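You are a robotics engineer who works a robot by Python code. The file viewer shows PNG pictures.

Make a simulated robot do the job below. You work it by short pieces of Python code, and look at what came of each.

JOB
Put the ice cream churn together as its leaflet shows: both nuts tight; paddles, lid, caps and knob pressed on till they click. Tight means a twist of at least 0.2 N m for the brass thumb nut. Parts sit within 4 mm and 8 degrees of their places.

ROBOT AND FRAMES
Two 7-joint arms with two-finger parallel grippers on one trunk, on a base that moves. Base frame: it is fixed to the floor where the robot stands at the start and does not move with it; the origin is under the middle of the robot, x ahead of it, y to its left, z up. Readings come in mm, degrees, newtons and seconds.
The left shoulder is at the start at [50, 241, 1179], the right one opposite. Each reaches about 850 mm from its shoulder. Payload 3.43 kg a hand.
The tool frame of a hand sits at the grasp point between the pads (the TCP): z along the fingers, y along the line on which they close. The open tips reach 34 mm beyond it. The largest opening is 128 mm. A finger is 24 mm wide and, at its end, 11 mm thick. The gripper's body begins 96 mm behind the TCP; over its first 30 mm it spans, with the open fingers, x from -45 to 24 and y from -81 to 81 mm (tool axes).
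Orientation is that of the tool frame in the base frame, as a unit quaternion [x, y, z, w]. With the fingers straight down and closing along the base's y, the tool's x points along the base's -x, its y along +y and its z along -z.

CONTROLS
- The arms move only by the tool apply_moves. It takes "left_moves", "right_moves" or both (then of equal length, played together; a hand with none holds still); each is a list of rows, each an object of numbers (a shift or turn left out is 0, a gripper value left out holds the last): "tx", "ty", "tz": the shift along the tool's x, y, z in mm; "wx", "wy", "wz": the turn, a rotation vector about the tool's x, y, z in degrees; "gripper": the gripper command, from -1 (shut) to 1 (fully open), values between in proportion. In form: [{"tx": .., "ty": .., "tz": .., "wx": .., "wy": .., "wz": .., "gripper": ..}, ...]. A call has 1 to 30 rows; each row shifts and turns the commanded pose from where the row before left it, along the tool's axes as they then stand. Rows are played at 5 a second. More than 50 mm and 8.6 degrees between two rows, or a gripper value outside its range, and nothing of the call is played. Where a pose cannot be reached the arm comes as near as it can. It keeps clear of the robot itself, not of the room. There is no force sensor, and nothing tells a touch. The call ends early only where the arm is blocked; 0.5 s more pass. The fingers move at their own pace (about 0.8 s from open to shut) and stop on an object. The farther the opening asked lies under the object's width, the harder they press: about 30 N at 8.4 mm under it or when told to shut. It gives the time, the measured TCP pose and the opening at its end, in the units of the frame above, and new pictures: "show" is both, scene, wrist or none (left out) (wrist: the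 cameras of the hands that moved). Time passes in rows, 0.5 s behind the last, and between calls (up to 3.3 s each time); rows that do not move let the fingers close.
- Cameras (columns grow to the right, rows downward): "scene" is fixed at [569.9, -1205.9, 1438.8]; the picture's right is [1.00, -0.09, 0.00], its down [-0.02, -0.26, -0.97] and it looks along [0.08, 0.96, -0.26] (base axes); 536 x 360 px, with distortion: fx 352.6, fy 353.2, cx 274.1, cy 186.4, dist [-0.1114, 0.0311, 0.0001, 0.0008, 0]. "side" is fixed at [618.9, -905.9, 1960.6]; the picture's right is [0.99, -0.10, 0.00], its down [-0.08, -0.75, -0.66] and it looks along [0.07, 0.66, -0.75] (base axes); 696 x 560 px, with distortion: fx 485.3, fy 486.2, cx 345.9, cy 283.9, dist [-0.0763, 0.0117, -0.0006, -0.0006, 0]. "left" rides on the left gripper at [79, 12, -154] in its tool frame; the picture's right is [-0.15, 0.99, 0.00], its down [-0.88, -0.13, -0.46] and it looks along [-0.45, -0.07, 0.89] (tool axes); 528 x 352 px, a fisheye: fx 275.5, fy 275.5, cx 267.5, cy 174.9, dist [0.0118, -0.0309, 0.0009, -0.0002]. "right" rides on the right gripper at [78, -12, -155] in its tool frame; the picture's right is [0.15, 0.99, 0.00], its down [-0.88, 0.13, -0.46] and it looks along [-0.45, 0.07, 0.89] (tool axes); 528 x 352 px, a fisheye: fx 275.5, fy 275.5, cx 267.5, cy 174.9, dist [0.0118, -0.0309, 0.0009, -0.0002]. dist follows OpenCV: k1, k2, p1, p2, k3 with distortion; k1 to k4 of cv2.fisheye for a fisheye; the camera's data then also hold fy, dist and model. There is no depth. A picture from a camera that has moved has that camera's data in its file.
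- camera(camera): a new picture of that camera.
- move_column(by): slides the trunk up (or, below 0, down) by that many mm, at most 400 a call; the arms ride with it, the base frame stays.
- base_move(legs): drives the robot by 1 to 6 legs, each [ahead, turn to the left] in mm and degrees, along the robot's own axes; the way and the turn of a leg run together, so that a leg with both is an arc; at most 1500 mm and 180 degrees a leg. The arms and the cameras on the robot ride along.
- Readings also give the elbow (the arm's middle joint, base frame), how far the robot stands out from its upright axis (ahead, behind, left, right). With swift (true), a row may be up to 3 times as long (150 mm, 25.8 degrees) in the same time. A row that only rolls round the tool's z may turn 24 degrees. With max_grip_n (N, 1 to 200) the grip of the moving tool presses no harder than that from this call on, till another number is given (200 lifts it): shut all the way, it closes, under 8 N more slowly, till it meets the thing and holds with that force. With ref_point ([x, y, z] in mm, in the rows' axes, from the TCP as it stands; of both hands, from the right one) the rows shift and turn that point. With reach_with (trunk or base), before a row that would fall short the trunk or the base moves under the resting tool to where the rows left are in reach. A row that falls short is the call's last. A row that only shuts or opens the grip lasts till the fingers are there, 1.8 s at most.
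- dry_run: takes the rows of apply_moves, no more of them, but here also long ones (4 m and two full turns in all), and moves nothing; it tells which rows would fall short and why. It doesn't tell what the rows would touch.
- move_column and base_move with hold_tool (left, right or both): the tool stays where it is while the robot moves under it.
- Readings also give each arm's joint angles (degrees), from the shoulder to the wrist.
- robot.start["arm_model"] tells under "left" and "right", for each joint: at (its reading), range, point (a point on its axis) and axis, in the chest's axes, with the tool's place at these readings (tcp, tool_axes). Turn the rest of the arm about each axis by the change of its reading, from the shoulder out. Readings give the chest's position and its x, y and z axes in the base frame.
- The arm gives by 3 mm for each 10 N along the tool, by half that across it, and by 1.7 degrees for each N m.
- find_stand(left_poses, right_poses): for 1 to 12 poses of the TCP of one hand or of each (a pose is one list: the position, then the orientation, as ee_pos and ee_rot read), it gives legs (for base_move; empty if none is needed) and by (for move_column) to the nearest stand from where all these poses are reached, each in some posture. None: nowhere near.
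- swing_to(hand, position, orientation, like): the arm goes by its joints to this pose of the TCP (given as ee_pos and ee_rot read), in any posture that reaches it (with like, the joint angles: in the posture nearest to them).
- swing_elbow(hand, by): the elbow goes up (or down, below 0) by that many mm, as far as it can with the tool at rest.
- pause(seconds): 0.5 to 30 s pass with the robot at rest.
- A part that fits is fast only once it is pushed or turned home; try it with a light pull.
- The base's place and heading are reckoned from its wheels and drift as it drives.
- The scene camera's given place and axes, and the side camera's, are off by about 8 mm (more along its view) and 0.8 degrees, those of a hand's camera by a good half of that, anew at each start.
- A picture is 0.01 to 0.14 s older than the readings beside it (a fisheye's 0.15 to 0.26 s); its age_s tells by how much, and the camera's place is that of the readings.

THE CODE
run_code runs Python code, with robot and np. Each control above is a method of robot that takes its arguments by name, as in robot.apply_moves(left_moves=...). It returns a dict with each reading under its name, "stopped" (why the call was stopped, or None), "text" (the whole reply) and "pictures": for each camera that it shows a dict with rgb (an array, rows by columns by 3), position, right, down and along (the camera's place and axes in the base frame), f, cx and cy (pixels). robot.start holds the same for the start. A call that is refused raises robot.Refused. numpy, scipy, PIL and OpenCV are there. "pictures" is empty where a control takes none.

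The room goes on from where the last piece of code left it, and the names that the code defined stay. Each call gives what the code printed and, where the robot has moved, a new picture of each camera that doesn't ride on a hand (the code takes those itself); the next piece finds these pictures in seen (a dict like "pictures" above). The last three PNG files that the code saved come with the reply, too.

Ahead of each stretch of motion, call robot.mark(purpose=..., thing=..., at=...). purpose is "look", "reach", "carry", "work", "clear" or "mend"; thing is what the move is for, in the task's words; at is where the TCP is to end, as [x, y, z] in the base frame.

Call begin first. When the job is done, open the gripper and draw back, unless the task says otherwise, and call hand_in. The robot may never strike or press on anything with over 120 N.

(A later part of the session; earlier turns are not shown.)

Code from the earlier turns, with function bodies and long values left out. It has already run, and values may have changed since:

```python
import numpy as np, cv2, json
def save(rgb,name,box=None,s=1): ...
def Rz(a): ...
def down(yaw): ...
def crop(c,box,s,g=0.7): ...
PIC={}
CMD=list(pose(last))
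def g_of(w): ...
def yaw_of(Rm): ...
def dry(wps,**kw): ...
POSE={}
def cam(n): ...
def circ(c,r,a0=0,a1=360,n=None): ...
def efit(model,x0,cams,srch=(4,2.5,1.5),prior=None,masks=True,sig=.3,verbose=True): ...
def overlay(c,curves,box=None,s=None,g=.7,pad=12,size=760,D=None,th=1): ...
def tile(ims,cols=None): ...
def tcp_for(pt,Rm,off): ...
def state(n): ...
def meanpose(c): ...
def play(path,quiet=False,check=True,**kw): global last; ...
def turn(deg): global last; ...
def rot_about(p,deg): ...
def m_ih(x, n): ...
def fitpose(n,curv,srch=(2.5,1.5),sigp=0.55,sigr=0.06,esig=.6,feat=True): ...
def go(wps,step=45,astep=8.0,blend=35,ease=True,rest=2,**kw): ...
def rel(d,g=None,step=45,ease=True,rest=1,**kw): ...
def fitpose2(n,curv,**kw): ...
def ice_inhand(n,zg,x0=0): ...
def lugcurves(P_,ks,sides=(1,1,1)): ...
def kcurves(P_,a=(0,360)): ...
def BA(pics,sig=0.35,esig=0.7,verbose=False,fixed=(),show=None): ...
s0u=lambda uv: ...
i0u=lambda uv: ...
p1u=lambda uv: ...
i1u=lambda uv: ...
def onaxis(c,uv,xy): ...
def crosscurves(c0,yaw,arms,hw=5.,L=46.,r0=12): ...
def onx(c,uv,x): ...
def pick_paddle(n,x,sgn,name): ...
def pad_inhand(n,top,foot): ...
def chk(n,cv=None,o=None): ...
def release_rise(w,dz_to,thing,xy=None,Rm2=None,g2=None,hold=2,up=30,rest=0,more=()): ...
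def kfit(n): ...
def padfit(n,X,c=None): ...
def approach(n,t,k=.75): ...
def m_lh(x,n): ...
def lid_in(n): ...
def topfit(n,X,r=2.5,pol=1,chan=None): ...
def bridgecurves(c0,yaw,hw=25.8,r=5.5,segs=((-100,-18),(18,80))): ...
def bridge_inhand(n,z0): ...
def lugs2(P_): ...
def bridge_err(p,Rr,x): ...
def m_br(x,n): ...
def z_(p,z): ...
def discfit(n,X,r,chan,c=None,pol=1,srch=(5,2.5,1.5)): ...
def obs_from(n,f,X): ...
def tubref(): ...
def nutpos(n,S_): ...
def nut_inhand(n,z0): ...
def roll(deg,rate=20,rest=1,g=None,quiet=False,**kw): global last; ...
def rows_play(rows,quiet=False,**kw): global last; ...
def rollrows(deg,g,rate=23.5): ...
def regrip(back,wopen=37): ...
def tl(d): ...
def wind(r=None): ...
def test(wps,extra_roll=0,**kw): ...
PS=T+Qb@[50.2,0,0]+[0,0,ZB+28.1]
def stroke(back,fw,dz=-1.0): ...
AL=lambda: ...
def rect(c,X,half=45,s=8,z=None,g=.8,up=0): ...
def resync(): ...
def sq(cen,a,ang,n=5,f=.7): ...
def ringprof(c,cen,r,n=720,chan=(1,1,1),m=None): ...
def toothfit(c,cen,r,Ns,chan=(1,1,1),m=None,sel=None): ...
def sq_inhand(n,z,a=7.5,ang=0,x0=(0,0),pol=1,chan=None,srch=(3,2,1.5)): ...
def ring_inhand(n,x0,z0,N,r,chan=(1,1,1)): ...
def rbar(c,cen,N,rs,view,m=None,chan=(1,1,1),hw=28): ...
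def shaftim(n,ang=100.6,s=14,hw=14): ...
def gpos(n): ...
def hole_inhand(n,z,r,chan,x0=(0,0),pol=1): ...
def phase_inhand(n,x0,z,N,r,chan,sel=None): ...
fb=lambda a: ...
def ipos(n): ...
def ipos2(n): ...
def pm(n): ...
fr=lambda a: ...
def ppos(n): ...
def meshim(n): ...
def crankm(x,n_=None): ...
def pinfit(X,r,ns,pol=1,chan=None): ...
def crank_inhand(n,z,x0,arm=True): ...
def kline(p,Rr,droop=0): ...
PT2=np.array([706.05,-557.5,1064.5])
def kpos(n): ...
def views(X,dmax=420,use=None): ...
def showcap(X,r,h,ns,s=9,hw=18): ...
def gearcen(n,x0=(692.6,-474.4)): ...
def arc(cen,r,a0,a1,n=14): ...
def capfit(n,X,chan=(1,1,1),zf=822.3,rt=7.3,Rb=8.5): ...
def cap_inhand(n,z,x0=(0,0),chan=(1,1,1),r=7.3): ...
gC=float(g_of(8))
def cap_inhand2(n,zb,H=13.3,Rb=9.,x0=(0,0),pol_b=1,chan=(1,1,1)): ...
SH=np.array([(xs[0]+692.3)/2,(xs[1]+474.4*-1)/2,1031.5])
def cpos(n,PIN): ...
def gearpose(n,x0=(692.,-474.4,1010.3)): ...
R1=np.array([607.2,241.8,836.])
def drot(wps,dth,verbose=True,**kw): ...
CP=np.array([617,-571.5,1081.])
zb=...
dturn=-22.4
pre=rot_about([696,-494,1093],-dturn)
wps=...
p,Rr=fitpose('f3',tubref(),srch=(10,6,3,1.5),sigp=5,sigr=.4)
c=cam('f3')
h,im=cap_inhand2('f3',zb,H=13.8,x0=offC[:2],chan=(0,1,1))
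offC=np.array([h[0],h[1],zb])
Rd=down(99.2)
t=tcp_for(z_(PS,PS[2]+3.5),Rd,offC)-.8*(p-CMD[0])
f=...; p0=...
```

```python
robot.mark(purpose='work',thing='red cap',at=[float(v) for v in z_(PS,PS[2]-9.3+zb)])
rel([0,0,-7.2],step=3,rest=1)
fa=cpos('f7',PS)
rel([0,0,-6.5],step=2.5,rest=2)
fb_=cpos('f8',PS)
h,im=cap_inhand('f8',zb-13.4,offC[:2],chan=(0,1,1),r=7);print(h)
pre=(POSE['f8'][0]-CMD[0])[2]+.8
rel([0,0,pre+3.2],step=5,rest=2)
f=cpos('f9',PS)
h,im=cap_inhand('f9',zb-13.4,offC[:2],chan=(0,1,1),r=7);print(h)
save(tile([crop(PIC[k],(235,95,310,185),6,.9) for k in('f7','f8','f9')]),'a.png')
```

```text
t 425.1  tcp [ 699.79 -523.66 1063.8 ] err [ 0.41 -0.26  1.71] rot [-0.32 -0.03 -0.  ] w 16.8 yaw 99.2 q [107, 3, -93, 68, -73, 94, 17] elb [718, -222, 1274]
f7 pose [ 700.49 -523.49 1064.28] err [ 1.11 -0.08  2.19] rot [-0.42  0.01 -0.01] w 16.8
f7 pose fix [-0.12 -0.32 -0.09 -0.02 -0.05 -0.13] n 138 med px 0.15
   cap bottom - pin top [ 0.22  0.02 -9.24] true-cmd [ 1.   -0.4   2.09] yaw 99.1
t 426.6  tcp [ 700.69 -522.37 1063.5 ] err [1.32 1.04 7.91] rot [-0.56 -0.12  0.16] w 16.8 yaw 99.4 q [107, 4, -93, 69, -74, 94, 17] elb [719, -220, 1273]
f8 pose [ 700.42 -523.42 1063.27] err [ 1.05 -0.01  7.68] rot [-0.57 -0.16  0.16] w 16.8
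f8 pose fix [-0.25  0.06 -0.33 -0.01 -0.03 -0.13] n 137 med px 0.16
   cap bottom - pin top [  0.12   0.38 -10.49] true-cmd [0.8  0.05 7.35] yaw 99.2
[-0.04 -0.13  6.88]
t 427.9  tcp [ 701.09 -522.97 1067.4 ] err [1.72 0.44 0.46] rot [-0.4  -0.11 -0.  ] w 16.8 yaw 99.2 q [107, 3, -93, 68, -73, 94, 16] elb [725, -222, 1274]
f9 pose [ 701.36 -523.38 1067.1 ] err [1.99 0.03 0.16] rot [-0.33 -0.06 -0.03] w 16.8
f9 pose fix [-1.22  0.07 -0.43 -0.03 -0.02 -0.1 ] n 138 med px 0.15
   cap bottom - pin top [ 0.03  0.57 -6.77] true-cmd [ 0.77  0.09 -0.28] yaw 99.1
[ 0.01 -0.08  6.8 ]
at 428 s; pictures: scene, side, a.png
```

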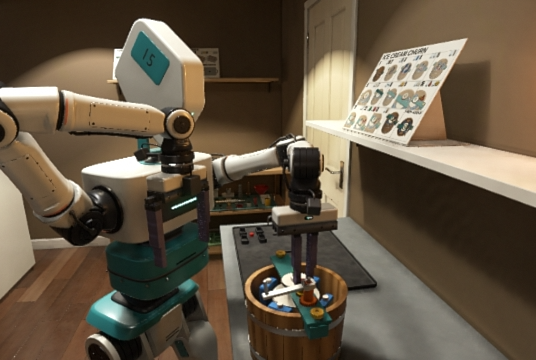

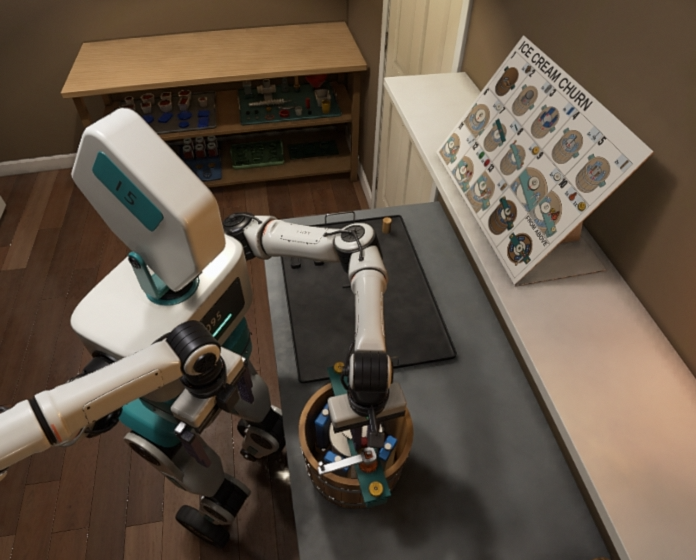

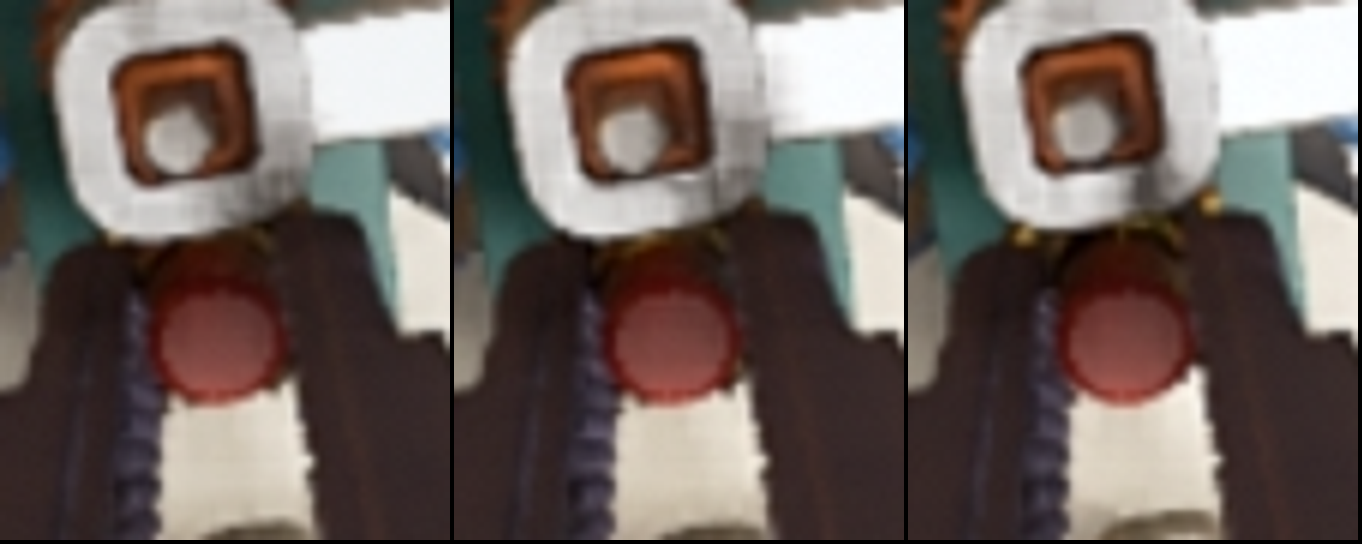

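```python
robot.mark(purpose='mend',thing='red cap',at=[float(v) for v in z_(PS,PS[2]-10.3+zb)])
rel([0,0,9.3],step=5,rest=2)
f=cpos('f10',PS)
p0=CMD[0].copy();d=-.6*f[:2]
go([(p0+[d[0],d[1],-.8],Rd),(p0+[d[0],d[1],-(f[2]+5.5)],Rd)],step=2.6,blend=0,rest=2)
f=cpos('f11',PS)
if f[2]<-4:
    base=(POSE['f11'][0]-CMD[0])[2];log=[]
    robot.mark(purpose='work',thing='red cap',at=[float(v) for v in z_(PS,PS[2]-10.3+zb)])
    for i,dz in enumerate((f[2]+9.2+3.6,3.6,3.0,2.4)):
        rel([0,0,-dz],step=3,rest=1,quiet=True);n='f12_%d'%i
        g_=cpos(n,PS);log.append((round(((POSE[n][0]-CMD[0])[2]-base)/.3,1),round(g_[2],2)))
    print('force, depth',log)
    h,im=cap_inhand(n,zb-13.4,offC[:2],chan=(0,1,1),r=7);print(h)
```

```text
t 429.2  tcp [ 699.99 -523.86 1076.2 ] err [ 0.61 -0.46 -0.04] rot [ 0.16  0.01 -0.09] w 16.8 yaw 99.1 q [108, 2, -93, 67, -73, 96, 16] elb [715, -221, 1278]
f10 pose [ 700.15 -523.68 1075.99] err [ 0.78 -0.28 -0.25] rot [ 0.2   0.02 -0.11] w 16.8
f10 pose fix [-0.08 -0.47  0.07 -0.01 -0.04 -0.09] n 141 med px 0.17
   cap bottom - pin top [-0.1   0.13  2.63] true-cmd [ 0.69 -0.75 -0.18] yaw 99.0
t 430.7  tcp [ 701.49 -523.77 1068.4 ] err [ 2.05 -0.28  0.28] rot [ 0.16  0.01 -0.09] w 16.8 yaw 99.1 q [107, 3, -93, 67, -73, 95, 16] elb [717, -225, 1272]
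f11 pose [ 701.14 -524.12 1068.05] err [ 1.7  -0.63 -0.07] rot [ 0.15 -0.03 -0.05] w 16.8
f11 pose fix [-1.01  0.01 -0.35 -0.02 -0.02 -0.12] n 134 med px 0.14
   cap bottom - pin top [-0.01  0.13 -5.74] true-cmd [ 0.7  -0.62 -0.42] yaw 99.0
f12_0 pose [ 700.08 -524.25 1063.86] err [ 0.65 -0.76  2.81] rot [ 0.11 -0.18 -0.01] w 16.8
f12_0 pose fix [-0.18  0.04  0.3  -0.01 -0.03 -0.09] n 139 med px 0.15
   cap bottom - pin top [-0.12  0.01 -9.28] true-cmd [ 0.47 -0.72  3.1 ] yaw 99.1
f12_1 pose [ 700.58 -523.5  1062.91] err [ 1.14 -0.02  5.46] rot [-0.11 -0.16  0.1 ] w 16.8
f12_1 pose fix [-0.39 -0.19  0.23 -0.02 -0.03 -0.17] n 137 med px 0.18
   cap bottom - pin top [  0.14   0.36 -10.29] true-cmd [ 0.75 -0.21  5.69] yaw 99.1
f12_2 pose [ 700.76 -523.98 1063.13] err [ 1.32 -0.5   8.68] rot [-0.24 -0.2   0.1 ] w 16.8
f12_2 pose fix [-0.55  0.39 -0.14 -0.01 -0.02 -0.12] n 139 med px 0.16
   cap bottom - pin top [  0.19   0.38 -10.44] true-cmd [ 0.77 -0.11  8.54] yaw 99.2
f12_3 pose [ 701.02 -523.82 1062.56] err [ 1.59 -0.33 10.51] rot [-0.37 -0.33  0.2 ] w 17.1
f12_3 pose fix [-0.84  0.33  0.42 -0.01 -0.02 -0.18] n 140 med px 0.14
   cap bottom - pin top [  0.25   0.39 -10.45] true-cmd [ 0.74 -0.   10.92] yaw 99.2
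force, depth [(np.float64(11.7), np.float64(-9.28)), (np.float64(20.4), np.float64(-10.29)), (np.float64(29.9), np.float64(-10.44)), (np.float64(37.8), np.float64(-10.45))]
[-0.11 -0.23  6.85]
at 435 s; pictures: scene, side
```

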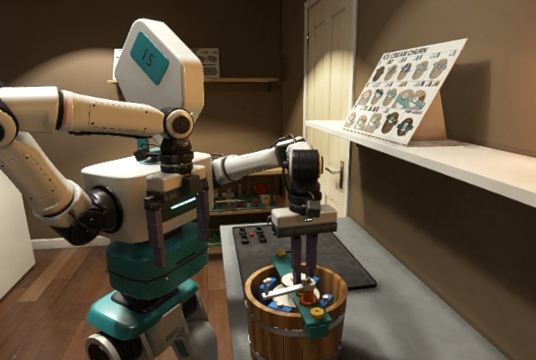

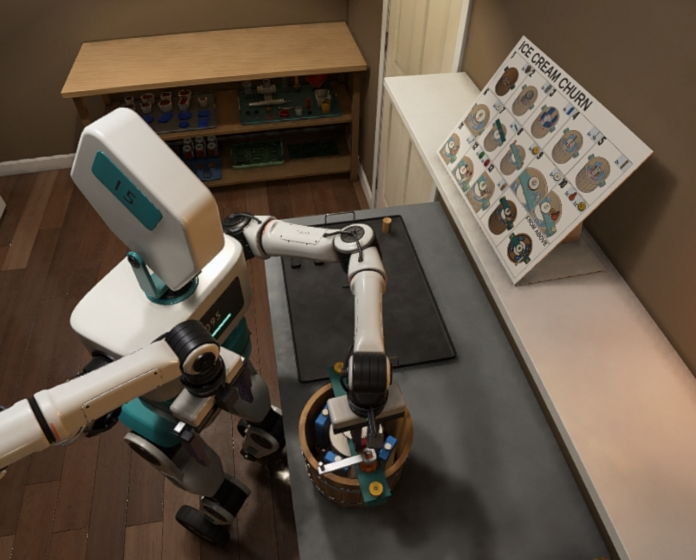

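```python
p0=CMD[0].copy()
play([(p0+[0,0,z],Rd,gC) for z in(3,6.5,9.3,10.8,11.7,12.3,12.6,12.6)])
f=cpos('f13',PS)
print('pull N',-((POSE['f13'][0]-CMD[0])[2]+.25)/.3)
```

```text
t 436.2  tcp [ 700.79 -523.27 1062.6 ] err [ 1.36  0.22 -2.05] rot [ 0.34 -0.14 -0.  ] w 16.6 yaw 99.2 q [107, 3, -93, 68, -74, 95, 16] elb [717, -223, 1272]
f13 pose [ 700.98 -523.7  1062.81] err [ 1.55 -0.22 -1.85] rot [ 0.3  -0.07  0.03] w 16.6
f13 pose fix [-0.56 -0.33 -0.49 -0.03 -0.02 -0.13] n 136 med px 0.16
   cap bottom - pin top [  0.31   0.31 -11.12] true-cmd [ 0.99 -0.55 -2.34] yaw 99.1
pull N 6.96622365425128
at 436 s; pictures: scene, side
```

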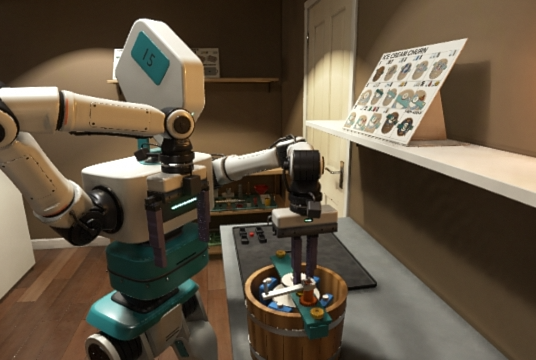

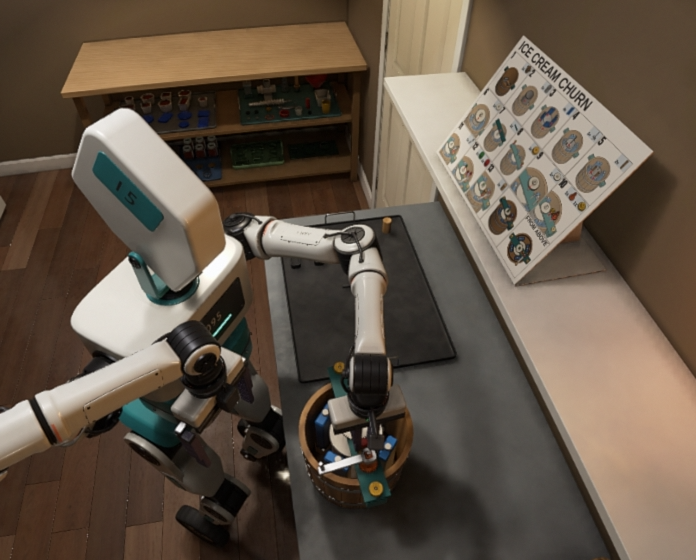

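```python
def foot(X,yaw,w,z):
    Rm=down(yaw);return [np.array([np.r_[X[:2],z]+Rm@[a,s*b,0] for a,b in((-12,w/2),(12,w/2),(12,w/2+11),(-12,w/2+11),(-12,w/2))]) for s in(1,-1)]
ims=[]
for n,z in(('o0',840),('n0',840),('f0',840)):
    im=rect(cam(n),z_(R1,z),70,4,g=.7)
    for F in foot(R1,186,28,z): cv2.polylines(im,[np.c_[280+4*(F[:,0]-R1[0]),280-4*(F[:,1]-R1[1])].astype(np.int32)],True,(0,255,0),1)
    ims.append(im)
save(tile(ims),'a.png')
p0=CMD[0].copy();hov=z_(R1,897)
for yw in(186,):
    wps=[(p0+[0,0,32],CMD[1],g_of(30)),(np.array([722,-420,1100.]),down(106)),(np.array([745,-245,1066.]),down(125)),(np.array([742,-40,970.]),down(152)),(np.array([685,180,925.]),down(178)),(hov+[14,-10,8],down(yw)),(hov,down(yw),g_of(29)),(z_(R1,865),down(yw))]
    dry(wps,blend=22)
```

```text
22 rows: every row is in reach
at 436 s; pictures: scene, side, a.png
```

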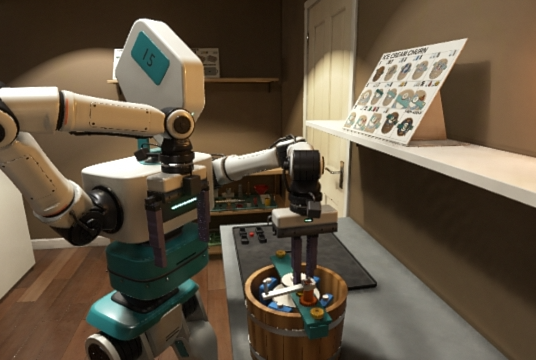

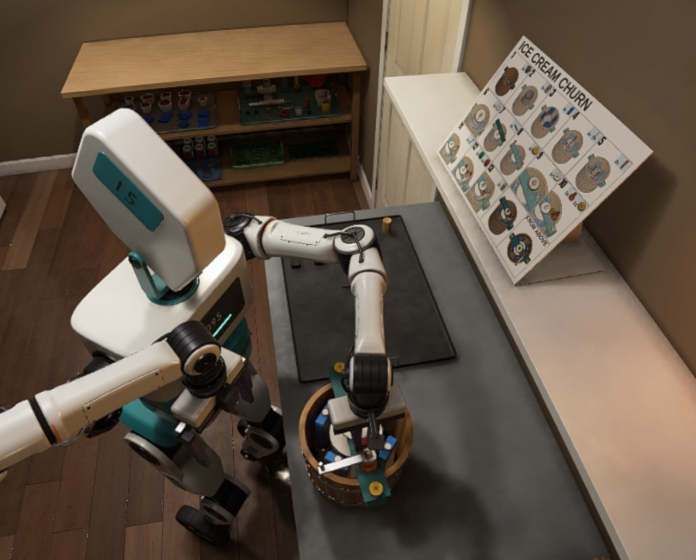

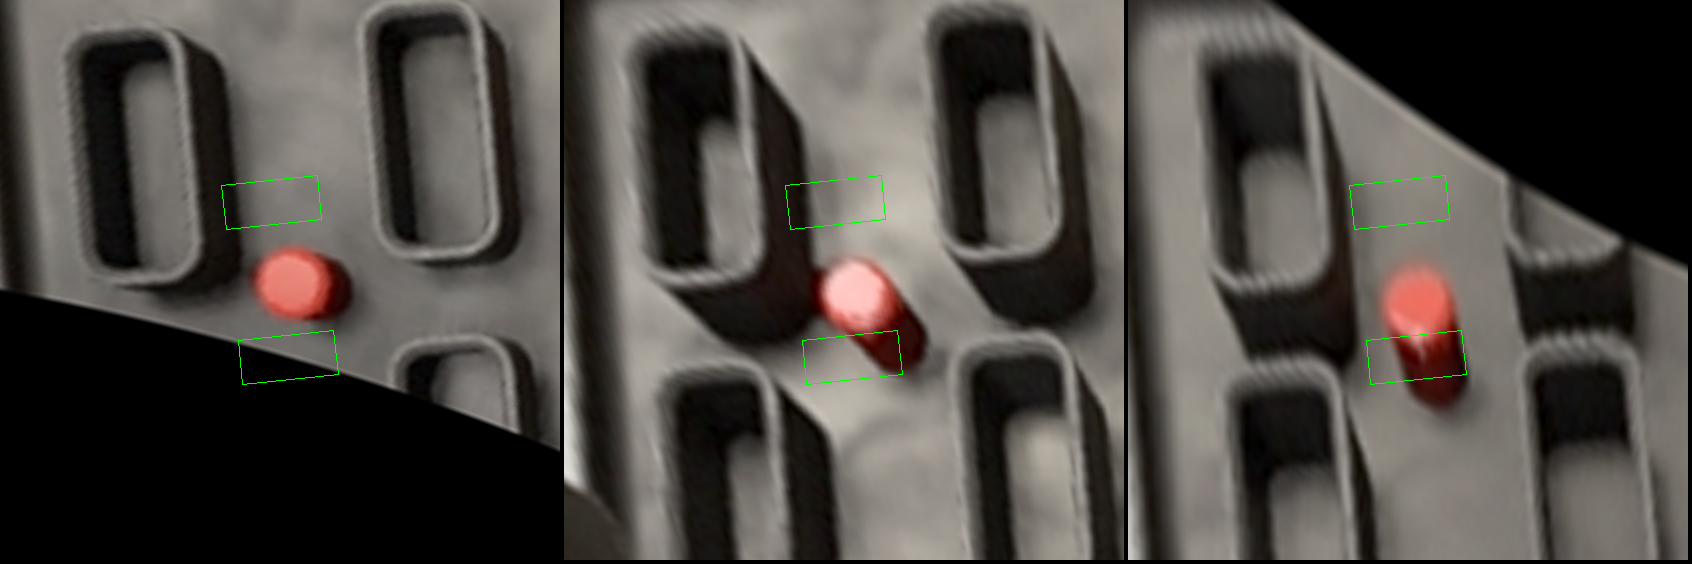

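```python
R1=np.array([608.,241.6,836.]);hov=z_(R1,895);Rr1=down(185.5)
robot.mark(purpose='clear',thing='red cap',at=[float(v) for v in p0+[0,0,32]])
rows_play([dict(tz=1.9,gripper=gC),dict(gripper=float(g_of(29)))],quiet=True)
robot.mark(purpose='reach',thing='second red cap',at=[float(v) for v in z_(R1,864.5)])
wps=[(p0+[0,0,32],CMD[1],g_of(29)),(np.array([722,-420,1100.]),down(106)),(np.array([745,-245,1066.]),down(125)),(np.array([742,-40,970.]),down(152)),(np.array([685,180,925.]),down(178)),(hov+[14,-10,8],Rr1),(hov,Rr1)]
go(wps,blend=22)
c=state('h0')
save(crop(c,(0,0,528,352),2,.8),'a.png')
x,im=capfit('h0',R1,chan=(0,1,1))
im2=rect(cam('h0'),z_(R1,840),70,4,g=.7)
for F in foot(x,185.5,28,840): cv2.polylines(im2,[np.c_[280+4*(F[:,0]-R1[0]),280-4*(F[:,1]-R1[1])].astype(np.int32)],True,(0,255,0),1)
save(tile([im,im2]),'b.png')
```

```text
t 442.8  tcp [612.52 240.4  897.8 ] err [ 4.52 -1.2   2.8 ] rot [-0.11 -0.01 -0.06] w 28.9 yaw -174.6 q [41, 146, -102, 120, -64, 38, -7] elb [428, 186, 1362]
h0 pose [612.21 240.56 897.59] err [ 4.21 -1.04  2.59] rot [-0.15 -0.01 -0.15] w 28.9
fit [609.11 241.14 837.22   6.86   8.83] +- [0.35 0.07 0.97 0.07 0.25] n 49 med px 0.10
at 443 s; pictures: scene, side, a.png, b.png
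```

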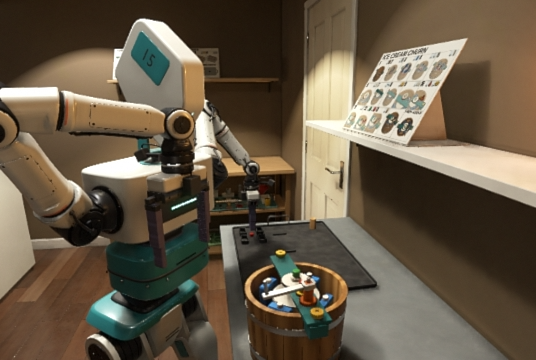

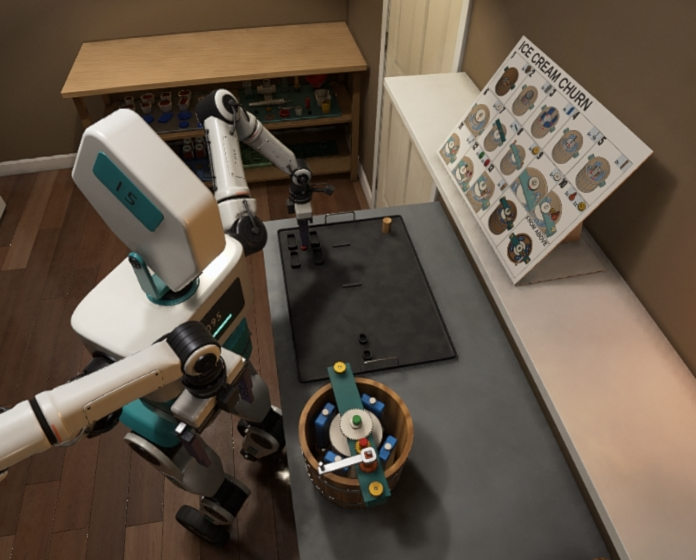

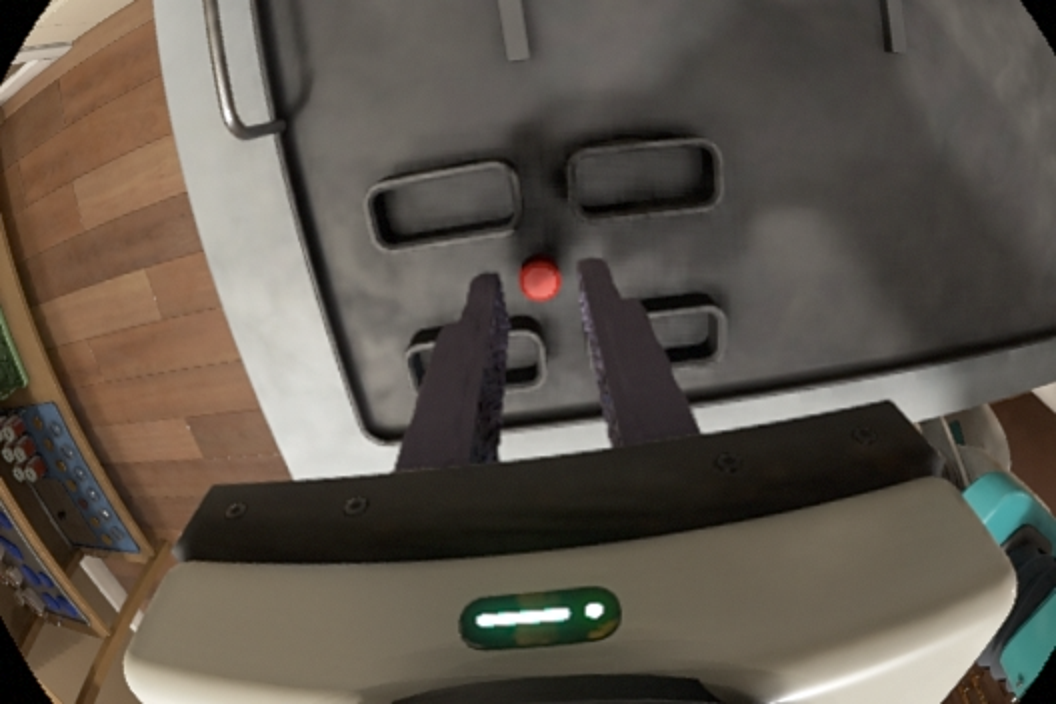

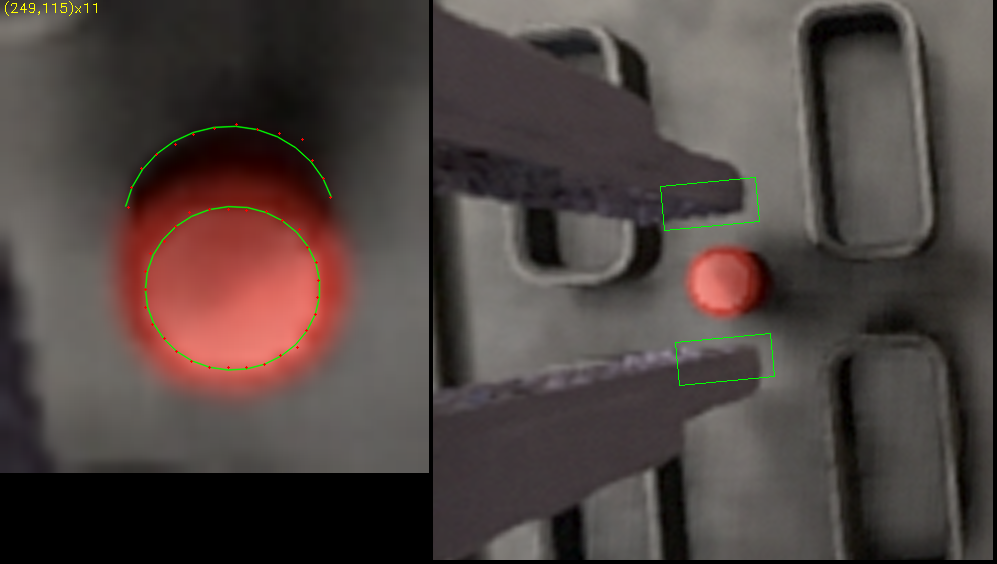

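```python
RC=np.array([x[0]-.3,x[1],836.])
t=approach('h0',z_(RC,865.2),k=.7)
go([(t+[0,0,18],Rr1),(t,Rr1)],step=11,blend=4)
c=state('h1');p,Rr=meanpose(c);e=Rr.T@(RC-p);print('expected',e)
h,im=cap_inhand('h1',e[2],e[:2],chan=(0,1,1),r=7);print(h);save(im,'a.png')
if abs(h[1])<3 and abs(h[0])<3:
    dz=float(np.clip(p[2]-864.6,-1.5,1.5))
    rows_play([dict(tx=float(h[0]*.6),ty=float((h[1]+.2)*.7),tz=dz,gripper=float(g_of(23))),dict(gripper=gC)])
    c=state('h2');zb=meanpose(c)[0][2]-822.3;print('cap bottom in tool',zb)
    h,im2=cap_inhand('h2',zb-13.8,(0,0),chan=(0,1,1),r=7);print(h);save(tile([im,im2]),'a.png')
```

```text
t 444.3  tcp [608.42 241.42 862.4 ] err [ 2.56 -0.45 -0.98] rot [-0.12  0.11 -0.06] w 28.9 yaw -174.6 q [41, 141, -107, 119, -67, 32, -4] elb [444, 198, 1350]
h1 pose [608.57 241.31 862.61] err [ 2.7  -0.56 -0.77] rot [-0.14  0.08 -0.1 ] w 28.9
expected [ 0.27  0.13 26.61]
[-0.2   0.06  6.81]
t 445.2  tcp [609.12 240.72 864.8 ] err [ 3.36 -0.96 -0.08] rot [-0.12  0.11 -0.06] w 17.0 yaw -174.6 q [41, 142, -107, 119, -67, 32, -4] elb [443, 198, 1345]
h2 pose [608.96 241.09 864.91] err [ 3.19 -0.59  0.03] rot [-0.18  0.1  -0.12] w 17.0
cap bottom in tool 42.611334943200745
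[-0.47 -0.04  6.56]
at 445 s; pictures: scene, side, a.png
```

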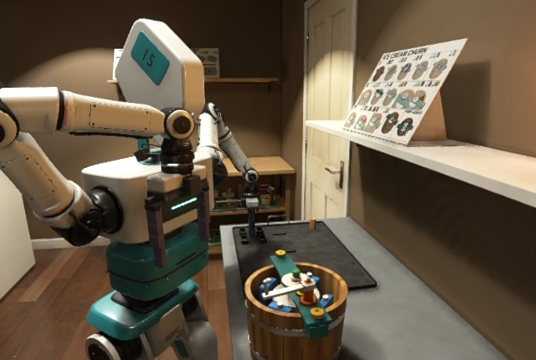

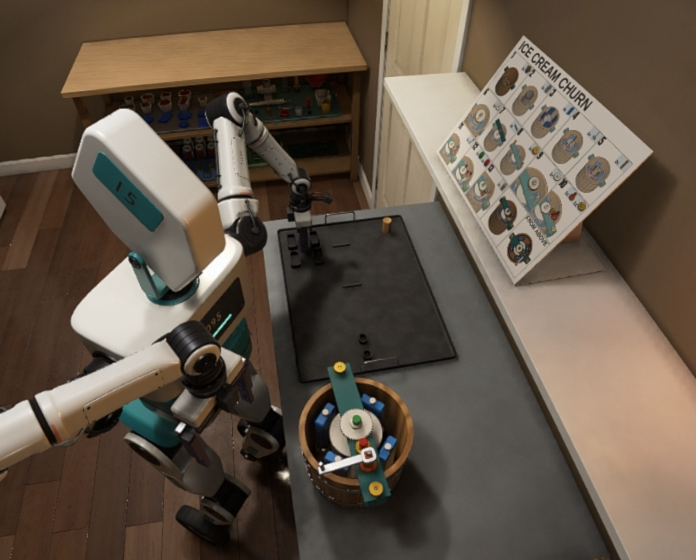

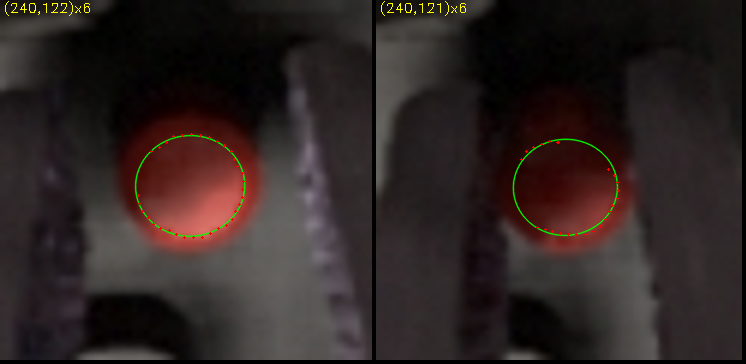

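```python
offC=np.array([-.3,-.15,zb]);Rd=down(186);PT2=np.array([705.85,-557.6,1064.5])
robot.mark(purpose='carry',thing='second red cap',at=[float(v) for v in z_(PT2,PT2[2]-10.3+zb)])
p0=CMD[0].copy();te=tcp_for(z_(PT2,PT2[2]+9),Rd,offC)+Rz(186)@[17,0,0]
wps=[(p0+[0,0,36],CMD[1]),(np.array([685,180,928.]),Rd),(np.array([745,-40,975.]),Rd),(np.array([742,-245,1075.]),Rd),(np.array([703,-450,1119.]),Rd),(te,Rd)]
go(wps,blend=20,rest=2)
c=state('h3');p,Rr=fitpose2('h3',tubref());print('true-cmd',p-CMD[0],yaw_of(Rr))
c=cam('h3');h,im=cap_inhand2('h3',zb,H=13.6,x0=offC[:2],chan=(0,1,1));print(h)
print('tall pin',topfit('h3',PT2,3.2,pol=0),PT2)
save(tile([overlay(c,[circ(PT2,3.3),circ(z_(PS,PS[2]-10.4+13.6),7),circ(z_(SH,SH[2]-9.2+13.6),7)],box=(160,75,330,185),s=5,g=1.),im]),'a.png')
```

```text
25 rows: left hand would fall short: row 18, 19, 20, 21, 22, 23 (row 18: joint 1, 2 at its end (1 is at the shoulder); short by 32.0 mm and 0.0 degrees; another posture of the arm reaches the last pose; with reach_with the robot looks for a place from which the rows are in reach)
Traceback (most recent call last):
  File "code197", line 5, in <module>
    go(wps,blend=20,rest=2)
    ~~^^^^^^^^^^^^^^^^^^^^^
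  File "code42", line 3, in go
    path=make_path(wps,None,step,astep,blend,ease);return play(path+[path[-1]]*rest,**kw)
                                                          ~~~~^^^^^^^^^^^^^^^^^^^^^^^^^^^
  File "code32", line 20, in play
    if check and not dryp(path,False): raise RuntimeError('dry run falls short; nothing moved')
                                       ^^^^^^^^^^^^^^^^^^^^^^^^^^^^^^^^^^^^^^^^^^^^^^^^^^^^^^^^
RuntimeError: dry run falls short; nothing moved
at 445 s; pictures: scene, side
```

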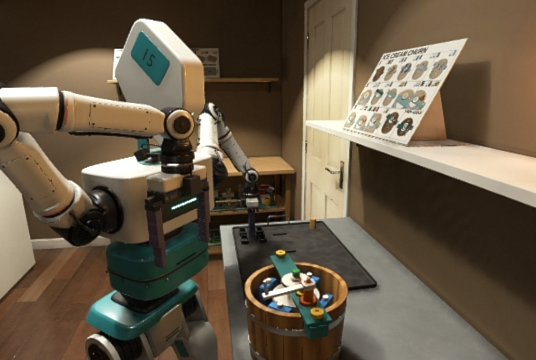

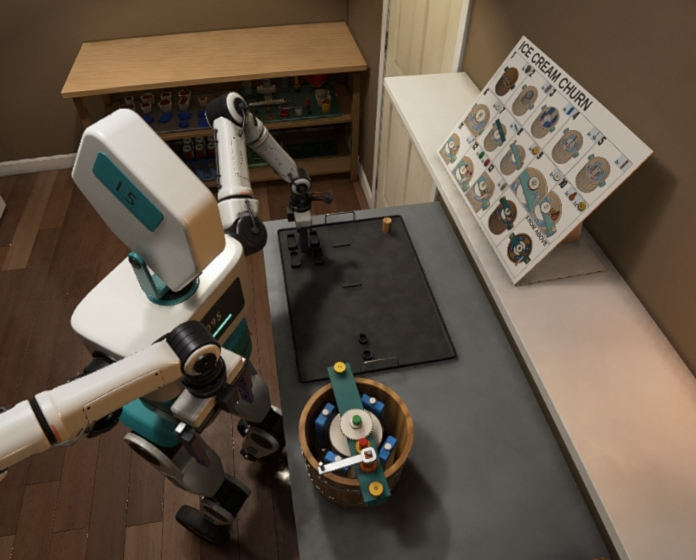

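```python
opts={
'a':[(p0+[0,0,34]),(700,190,915),(790,40,930),(800,-170,1040),(740,-330,1095),(703,-450,1119)],
'b':[(p0+[0,0,34]),(700,190,905),(770,20,910),(790,-160,1000),(770,-270,1078),(703,-450,1119)],
'c':[(p0+[0,0,34]),(720,200,910),(840,40,920),(830,-170,1020),(770,-300,1085),(703,-450,1119)],
'd':[(p0+[0,0,34]),(680,170,905),(735,0,915),(745,-150,990),(742,-245,1075),(703,-450,1119)],
}
for k,v in opts.items():
    print(k,end=' ');dry([(np.array(q,float),Rd) for q in v]+[(te,Rd),(z_(PT2,1110),Rd),(z_(PT2,1086),Rd)],blend=20)
```

```text
a 25 rows: left hand would fall short: row 19, 20, 21, 22, 23 (row 19: joint 1, 2 at its end (1 is at the shoulder); short by 33.0 mm and 0.0 degrees; another posture of the arm reaches the last pose; with reach_with the robot looks for a place from which the rows are in reach)
b 25 rows: every row is in reach
c 26 rows: every row is in reach
d 24 rows: every row is in reach
at 445 s; pictures: scene, side
```

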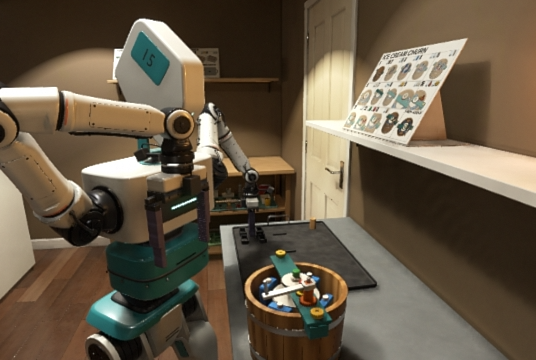

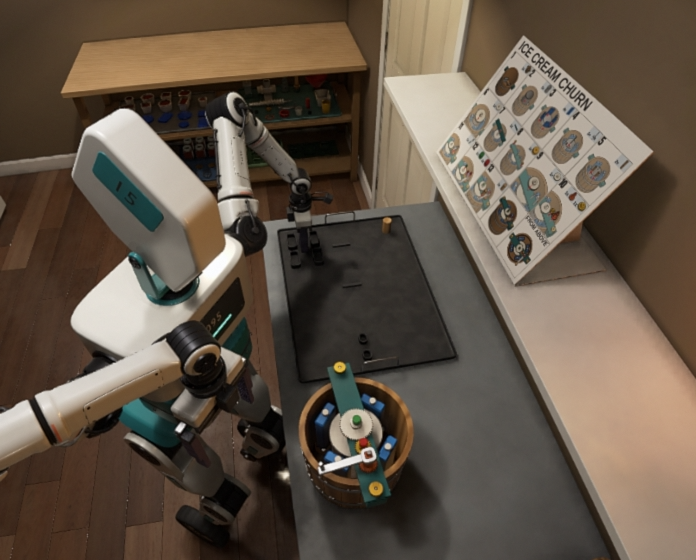

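```python
def wp(dz,dx): return [(np.array(q,float),Rd) for q in [(p0+[0,0,34]),(695+dx,185,903+dz),(762+dx,15,908+dz),(780+dx,-150,975+dz),(765,-262,1076),(703,-450,1119)]]+[(te,Rd)]
oks=[dry(wp(dz,dx),blend=20) for dz,dx in((0,0),(18,0),(0,18),(0,-18))]
if oks[0] and sum(oks)>=3:
    go(wp(0,0),blend=20,rest=2)
    c=state('h3');p,Rr=fitpose2('h3',tubref());print('true-cmd',p-CMD[0],yaw_of(Rr))
    c=cam('h3');h,im=cap_inhand2('h3',zb,H=13.6,x0=offC[:2],chan=(0,1,1));print(h)
    print('tall pin',topfit('h3',PT2,3.2,pol=0),PT2)
    save(tile([overlay(c,[circ(PT2,3.3),circ(z_(PS,PS[2]-10.4+13.6),7),circ(z_(SH,SH[2]-9.2+13.6),7)],box=(160,75,330,185),s=5,g=1.),im]),'a.png')
```

```text
24 rows: every row is in reach
23 rows: left hand would fall short: row 18, 19, 20, 21, 22, 23 (row 18: joint 1, 2 at its end (1 is at the shoulder); short by 27.0 mm and 0.0 degrees; another posture of the arm reaches the last pose; with reach_with the robot looks for a place from which the rows are in reach)
24 rows: every row is in reach
23 rows: every row is in reach
t 451.1  tcp [ 688.8  -559.31 1115.7 ] err [-0.45  0.19 -0.41] rot [ 0.12 -0.11 -0.11] w 17.0 yaw -174.1 q [109, -7, -88, 51, -75, 102, 98] elb [682, -265, 1286]
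h3 pose [ 688.87 -558.87 1115.05] err [-0.38  0.62 -1.06] rot [ 0.09 -0.15 -0.07] w 17.0
h3 pose fix [-0.27 -0.59  1.48 -0.04 -0.   -0.08] n 210 med px 0.16
true-cmd [-0.65  0.03  0.42] -174.14946161943567
fit [-0.81 -0.26 13.59  6.82  8.98] +- [0.18 0.07 0.46 0.06 0.13] n 48 med px 0.12
[-0.81 -0.26 13.59  6.82  8.98]
tall pin [ 706.08 -557.61    3.37] [ 705.85 -557.6  1064.5 ]
at 451 s; pictures: scene, side, a.png
```

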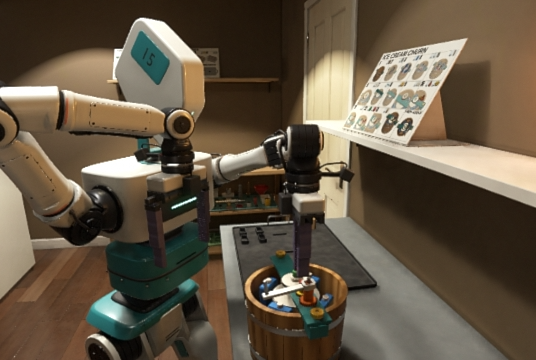

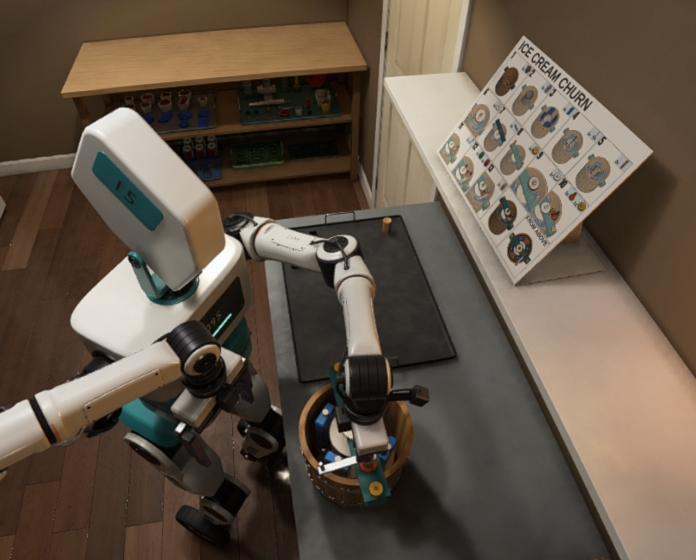

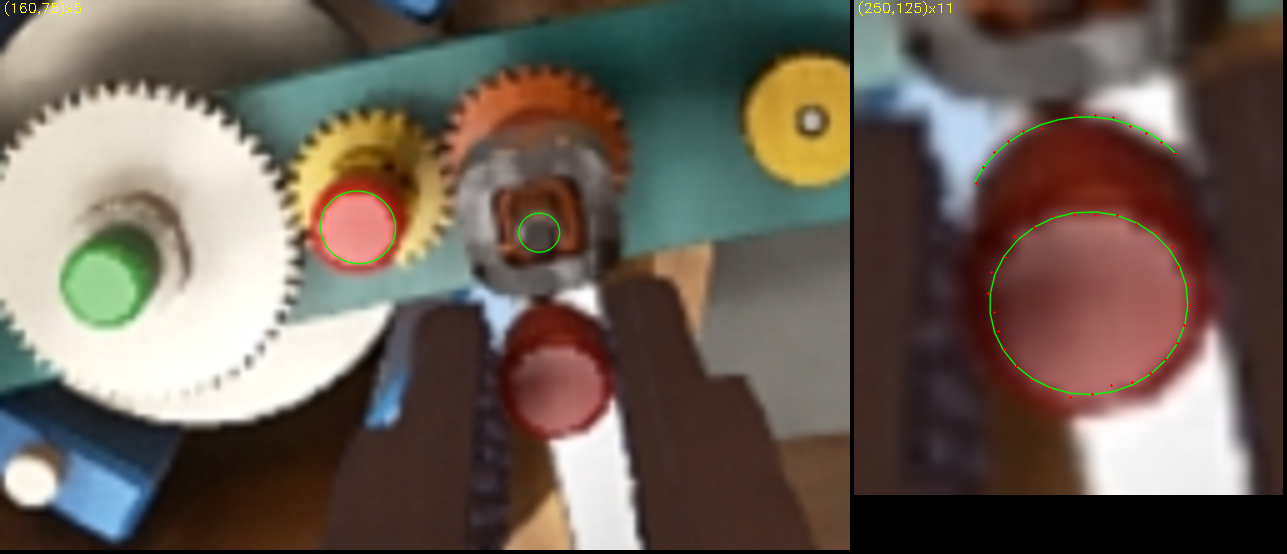

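```python
offC=np.array([h[0]+.1,h[1],zb]);PT2=np.array([706.0,-557.6,1064.5])
t=tcp_for(z_(PT2,PT2[2]+3),Rd,offC)-.8*(p-CMD[0])
go([(z_(t,t[2]+4),Rd),(t,Rd)],step=8,blend=3,rest=2)
f=cpos('h4',PT2)
if np.hypot(*f[:2])>1.1:
    rel([-.75*f[0],-.75*f[1],-.4],step=2,rest=2);f=cpos('h4b',PT2)
if np.hypot(*f[:2])<1.2:
    p0=CMD[0].copy();d=-.65*f[:2]
    go([(p0+[d[0],d[1],-.8],Rd),(p0+[d[0],d[1],-(f[2]+5.5)],Rd)],step=2.3,blend=0,rest=2)
    f=cpos('h5',PT2)
```

```text
t 452.6  tcp [ 709.01 -557.31 1110.2 ] err [1.76 0.5  0.42] rot [ 0.    0.   -0.11] w 17.0 yaw -174.1 q [108, -7, -88, 49, -76, 102, 95] elb [685, -262, 1280]
h4 pose [ 708.34 -557.12 1109.62] err [ 1.08  0.7  -0.15] rot [-0.    0.   -0.13] w 17.0
h4 pose fix [-0.36 -1.03  0.97 -0.06 -0.08 -0.11] n 207 med px 0.20
   cap bottom - pin top [ 1.3  -0.41  3.48] true-cmd [ 0.72 -0.34  0.82] yaw -174.2
t 453.7  tcp [ 707.71 -558.3  1109.3 ] err [ 1.43 -0.8  -0.08] rot [ 0.    0.   -0.11] w 17.0 yaw -174.1 q [108, -6, -88, 49, -76, 102, 95] elb [685, -263, 1279]
h4b pose [ 707.37 -557.56 1109.5 ] err [ 1.09 -0.06  0.12] rot [ 0.03 -0.   -0.11] w 17.0
h4b pose fix [-0.42 -0.48  0.75 -0.08 -0.08 -0.11] n 208 med px 0.19
   cap bottom - pin top [ 0.28 -0.29  3.13] true-cmd [ 0.67 -0.54  0.87] yaw -174.2
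t 455.4  tcp [ 706.82 -556.9  1100.5 ] err [ 0.72  0.41 -0.24] rot [ 0.    0.   -0.11] w 17.0 yaw -174.1 q [108, -6, -88, 50, -76, 101, 96] elb [686, -261, 1275]
h5 pose [ 706.56 -556.89 1100.93] err [0.46 0.42 0.19] rot [-0.   -0.02 -0.12] w 17.0
h5 pose fix [-0.3  -1.2   1.33 -0.07 -0.07 -0.08] n 206 med px 0.20
   cap bottom - pin top [-0.41 -0.36 -4.85] true-cmd [ 0.16 -0.78  1.52] yaw -174.2
at 455 s; pictures: scene, side
```

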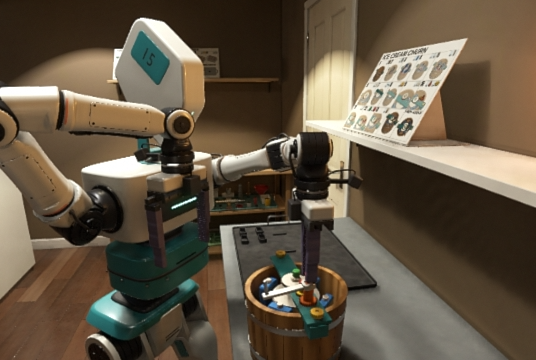

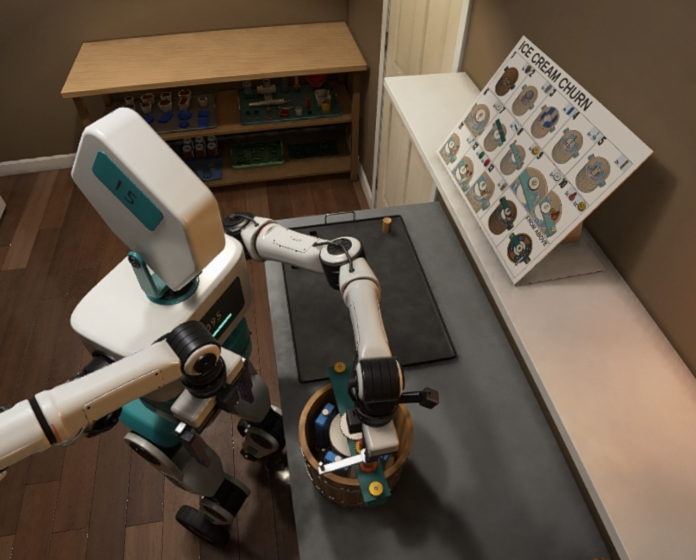

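```python
robot.mark(purpose='work',thing='second red cap',at=[float(v) for v in z_(PT2,PT2[2]-10.3+zb)])
base=1.2;log=[]
for i,dz in enumerate((6.8,7.8)):
    rel([0,0,-dz],step=3,rest=1,quiet=True);n='h6_%d'%i
    g_=cpos(n,PT2);log.append((round(((POSE[n][0]-CMD[0])[2]-base)/.3,1),round(g_[2],2)))
print('force, depth',log)
h,im=cap_inhand(n,zb-13.6,offC[:2],chan=(0,1,1),r=7);print(h)
save(tile([crop(PIC[k],(235,105,310,185),6,.9) for k in('h5','h6_0','h6_1')]),'a.png')
```

```text
h6_0 pose [ 707.11 -557.37 1096.98] err [ 1.01 -0.06  3.04] rot [-0.06  0.05 -0.12] w 17.0
h6_0 pose fix [-0.55 -0.52  0.67 -0.07 -0.06 -0.12] n 206 med px 0.18
   cap bottom - pin top [-0.17 -0.2  -9.46] true-cmd [ 0.45 -0.58  3.71] yaw -174.2
h6_1 pose [ 706.39 -556.6  1096.25] err [ 0.29  0.72 10.11] rot [-0.39 -0.08 -0.14] w 17.0
h6_1 pose fix [-0.5  -0.87  0.59 -0.09 -0.09 -0.08] n 207 med px 0.20
   cap bottom - pin top [ -0.72  -0.03 -10.27] true-cmd [-0.2  -0.15 10.7 ] yaw -174.2
force, depth [(np.float64(8.4), np.float64(-9.46)), (np.float64(31.7), np.float64(-10.27))]
[-0.7  -0.12  6.71]
at 458 s; pictures: scene, side, a.png
```

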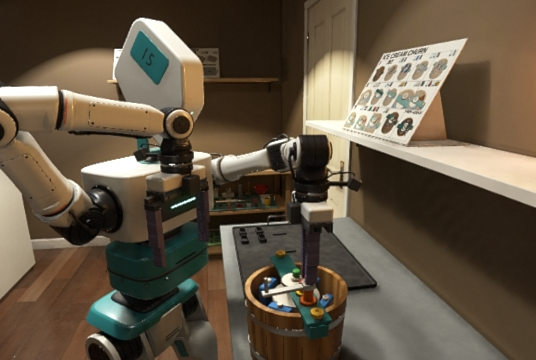

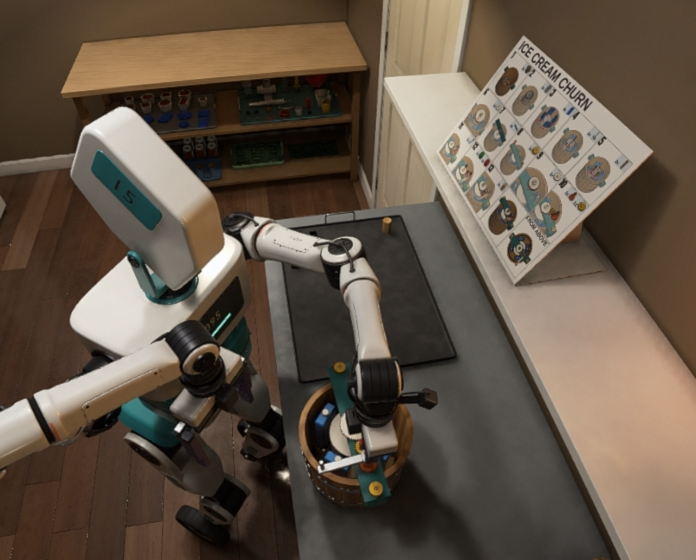

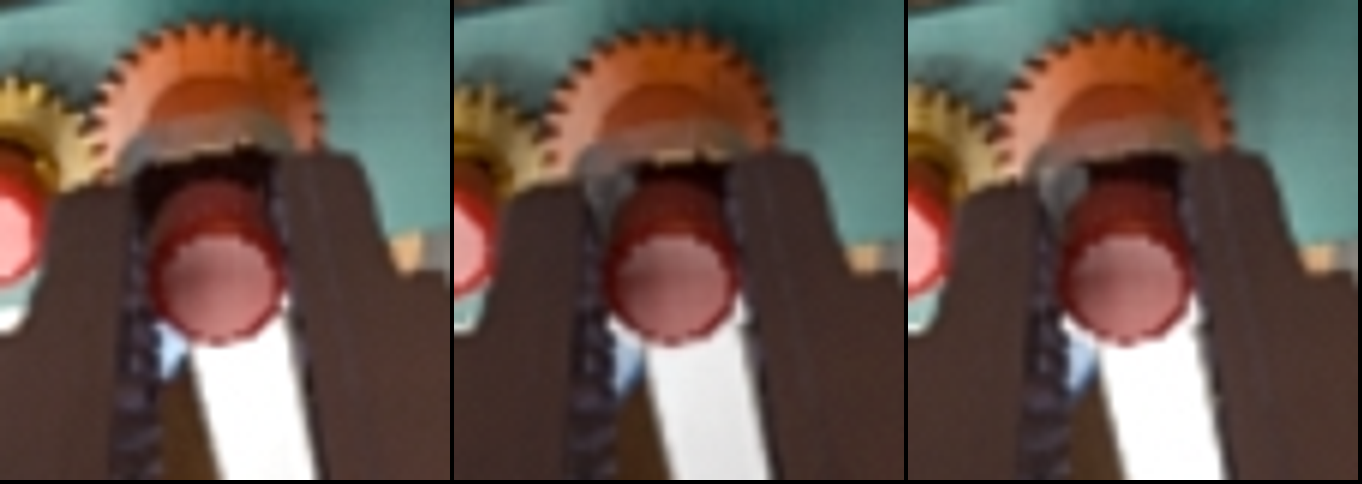

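```python
p0=CMD[0].copy()
play([(p0+[0,0,z],Rd,gC) for z in(3,6,8.3,9.7,10.6,11.1,11.3,11.3)])
f=cpos('h7',PT2)
print('pull N',-((POSE['h7'][0]-CMD[0])[2]-1.2)/.3)
# knob and crank pin from stored pictures
def knobm(x,n):
    c=cam(n);v=c['position'][:2]-x[:2];va=np.degrees(np.arctan2(v[1],v[0]))
    return [(circ((x[0],x[1],x[2]),x[3],n=30),dict(pol=1,chan=(1,1,1))),(arc((x[0],x[1],822.3),x[4],va-70,va+70),dict(pol=1,chan=(1,0,-1)))]
xk_=efit(knobm,[886,307,870,11.5,12.5],{n:cam(n) for n in('o0','e0')},srch=(5,3,2))
save(tile([overlay(cam(n),[S for S,o in knobm(xk_,n)],pad=12,size=500,g=.9,D=efit.D[n]) for n in('o0','e0')]),'a.png')
print(views(CP,330))
xp=pinfit(CP,3.1,('f3','f4','f6'))
```

```text
t 459.5  tcp [ 707.42 -556.5  1096.5 ] err [ 1.32  0.81 -0.94] rot [-0.01  0.11 -0.22] w 17.0 yaw -174.2 q [107, -6, -89, 51, -76, 100, 96] elb [691, -260, 1272]
h7 pose [ 707.48 -556.97 1096.08] err [ 1.38  0.34 -1.36] rot [-0.04  0.1  -0.19] w 17.0
h7 pose fix [-1.47 -0.8   0.66 -0.1  -0.07 -0.09] n 207 med px 0.18
   cap bottom - pin top [ -0.74  -0.08 -10.37] true-cmd [-0.08 -0.45 -0.7 ] yaw -174.3
pull N 6.332679062758416
fit [894.02 305.1  870.46  13.57  13.39] +- [0.14 0.14 0.24 0.09 0.16] n 39 med px 0.17
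['q4', 'd5', 'd4', 'l5', 'l4', 'l6', 'q3', 'b7', 'n2k', 'c3', 'n2j0', 'n2j1', 'n2i', 'b6', 'g8', 'y7', 'l3', 'y6', 'b5', 'y5', 'g7', 'iq0', 'g6', 'f12_1', 'f12_2', 'f12_3', 'f13', 'f8', 'f12_0', 'f7', 'b4', 'f9', 'f11', 'f6', 'o7', 'f5', 'g5', 'y4', 'f10', 'f4', 'o8', 'o6', 'n2h', 'y3', 'g4', 'f3', 'n2g', 'l2', 'n2f', 'n2e', 'c6', 'q2', 'o5', 'o4', 'o3', 'd3', 'c2', 'd2', 'ip3', 'ip0']
fit [ 618.31 -572.13 1083.95    2.88] +- [0.31 0.09 0.66 0.05] n 46 med px 0.25
at 460 s; pictures: scene, side, a.png
```

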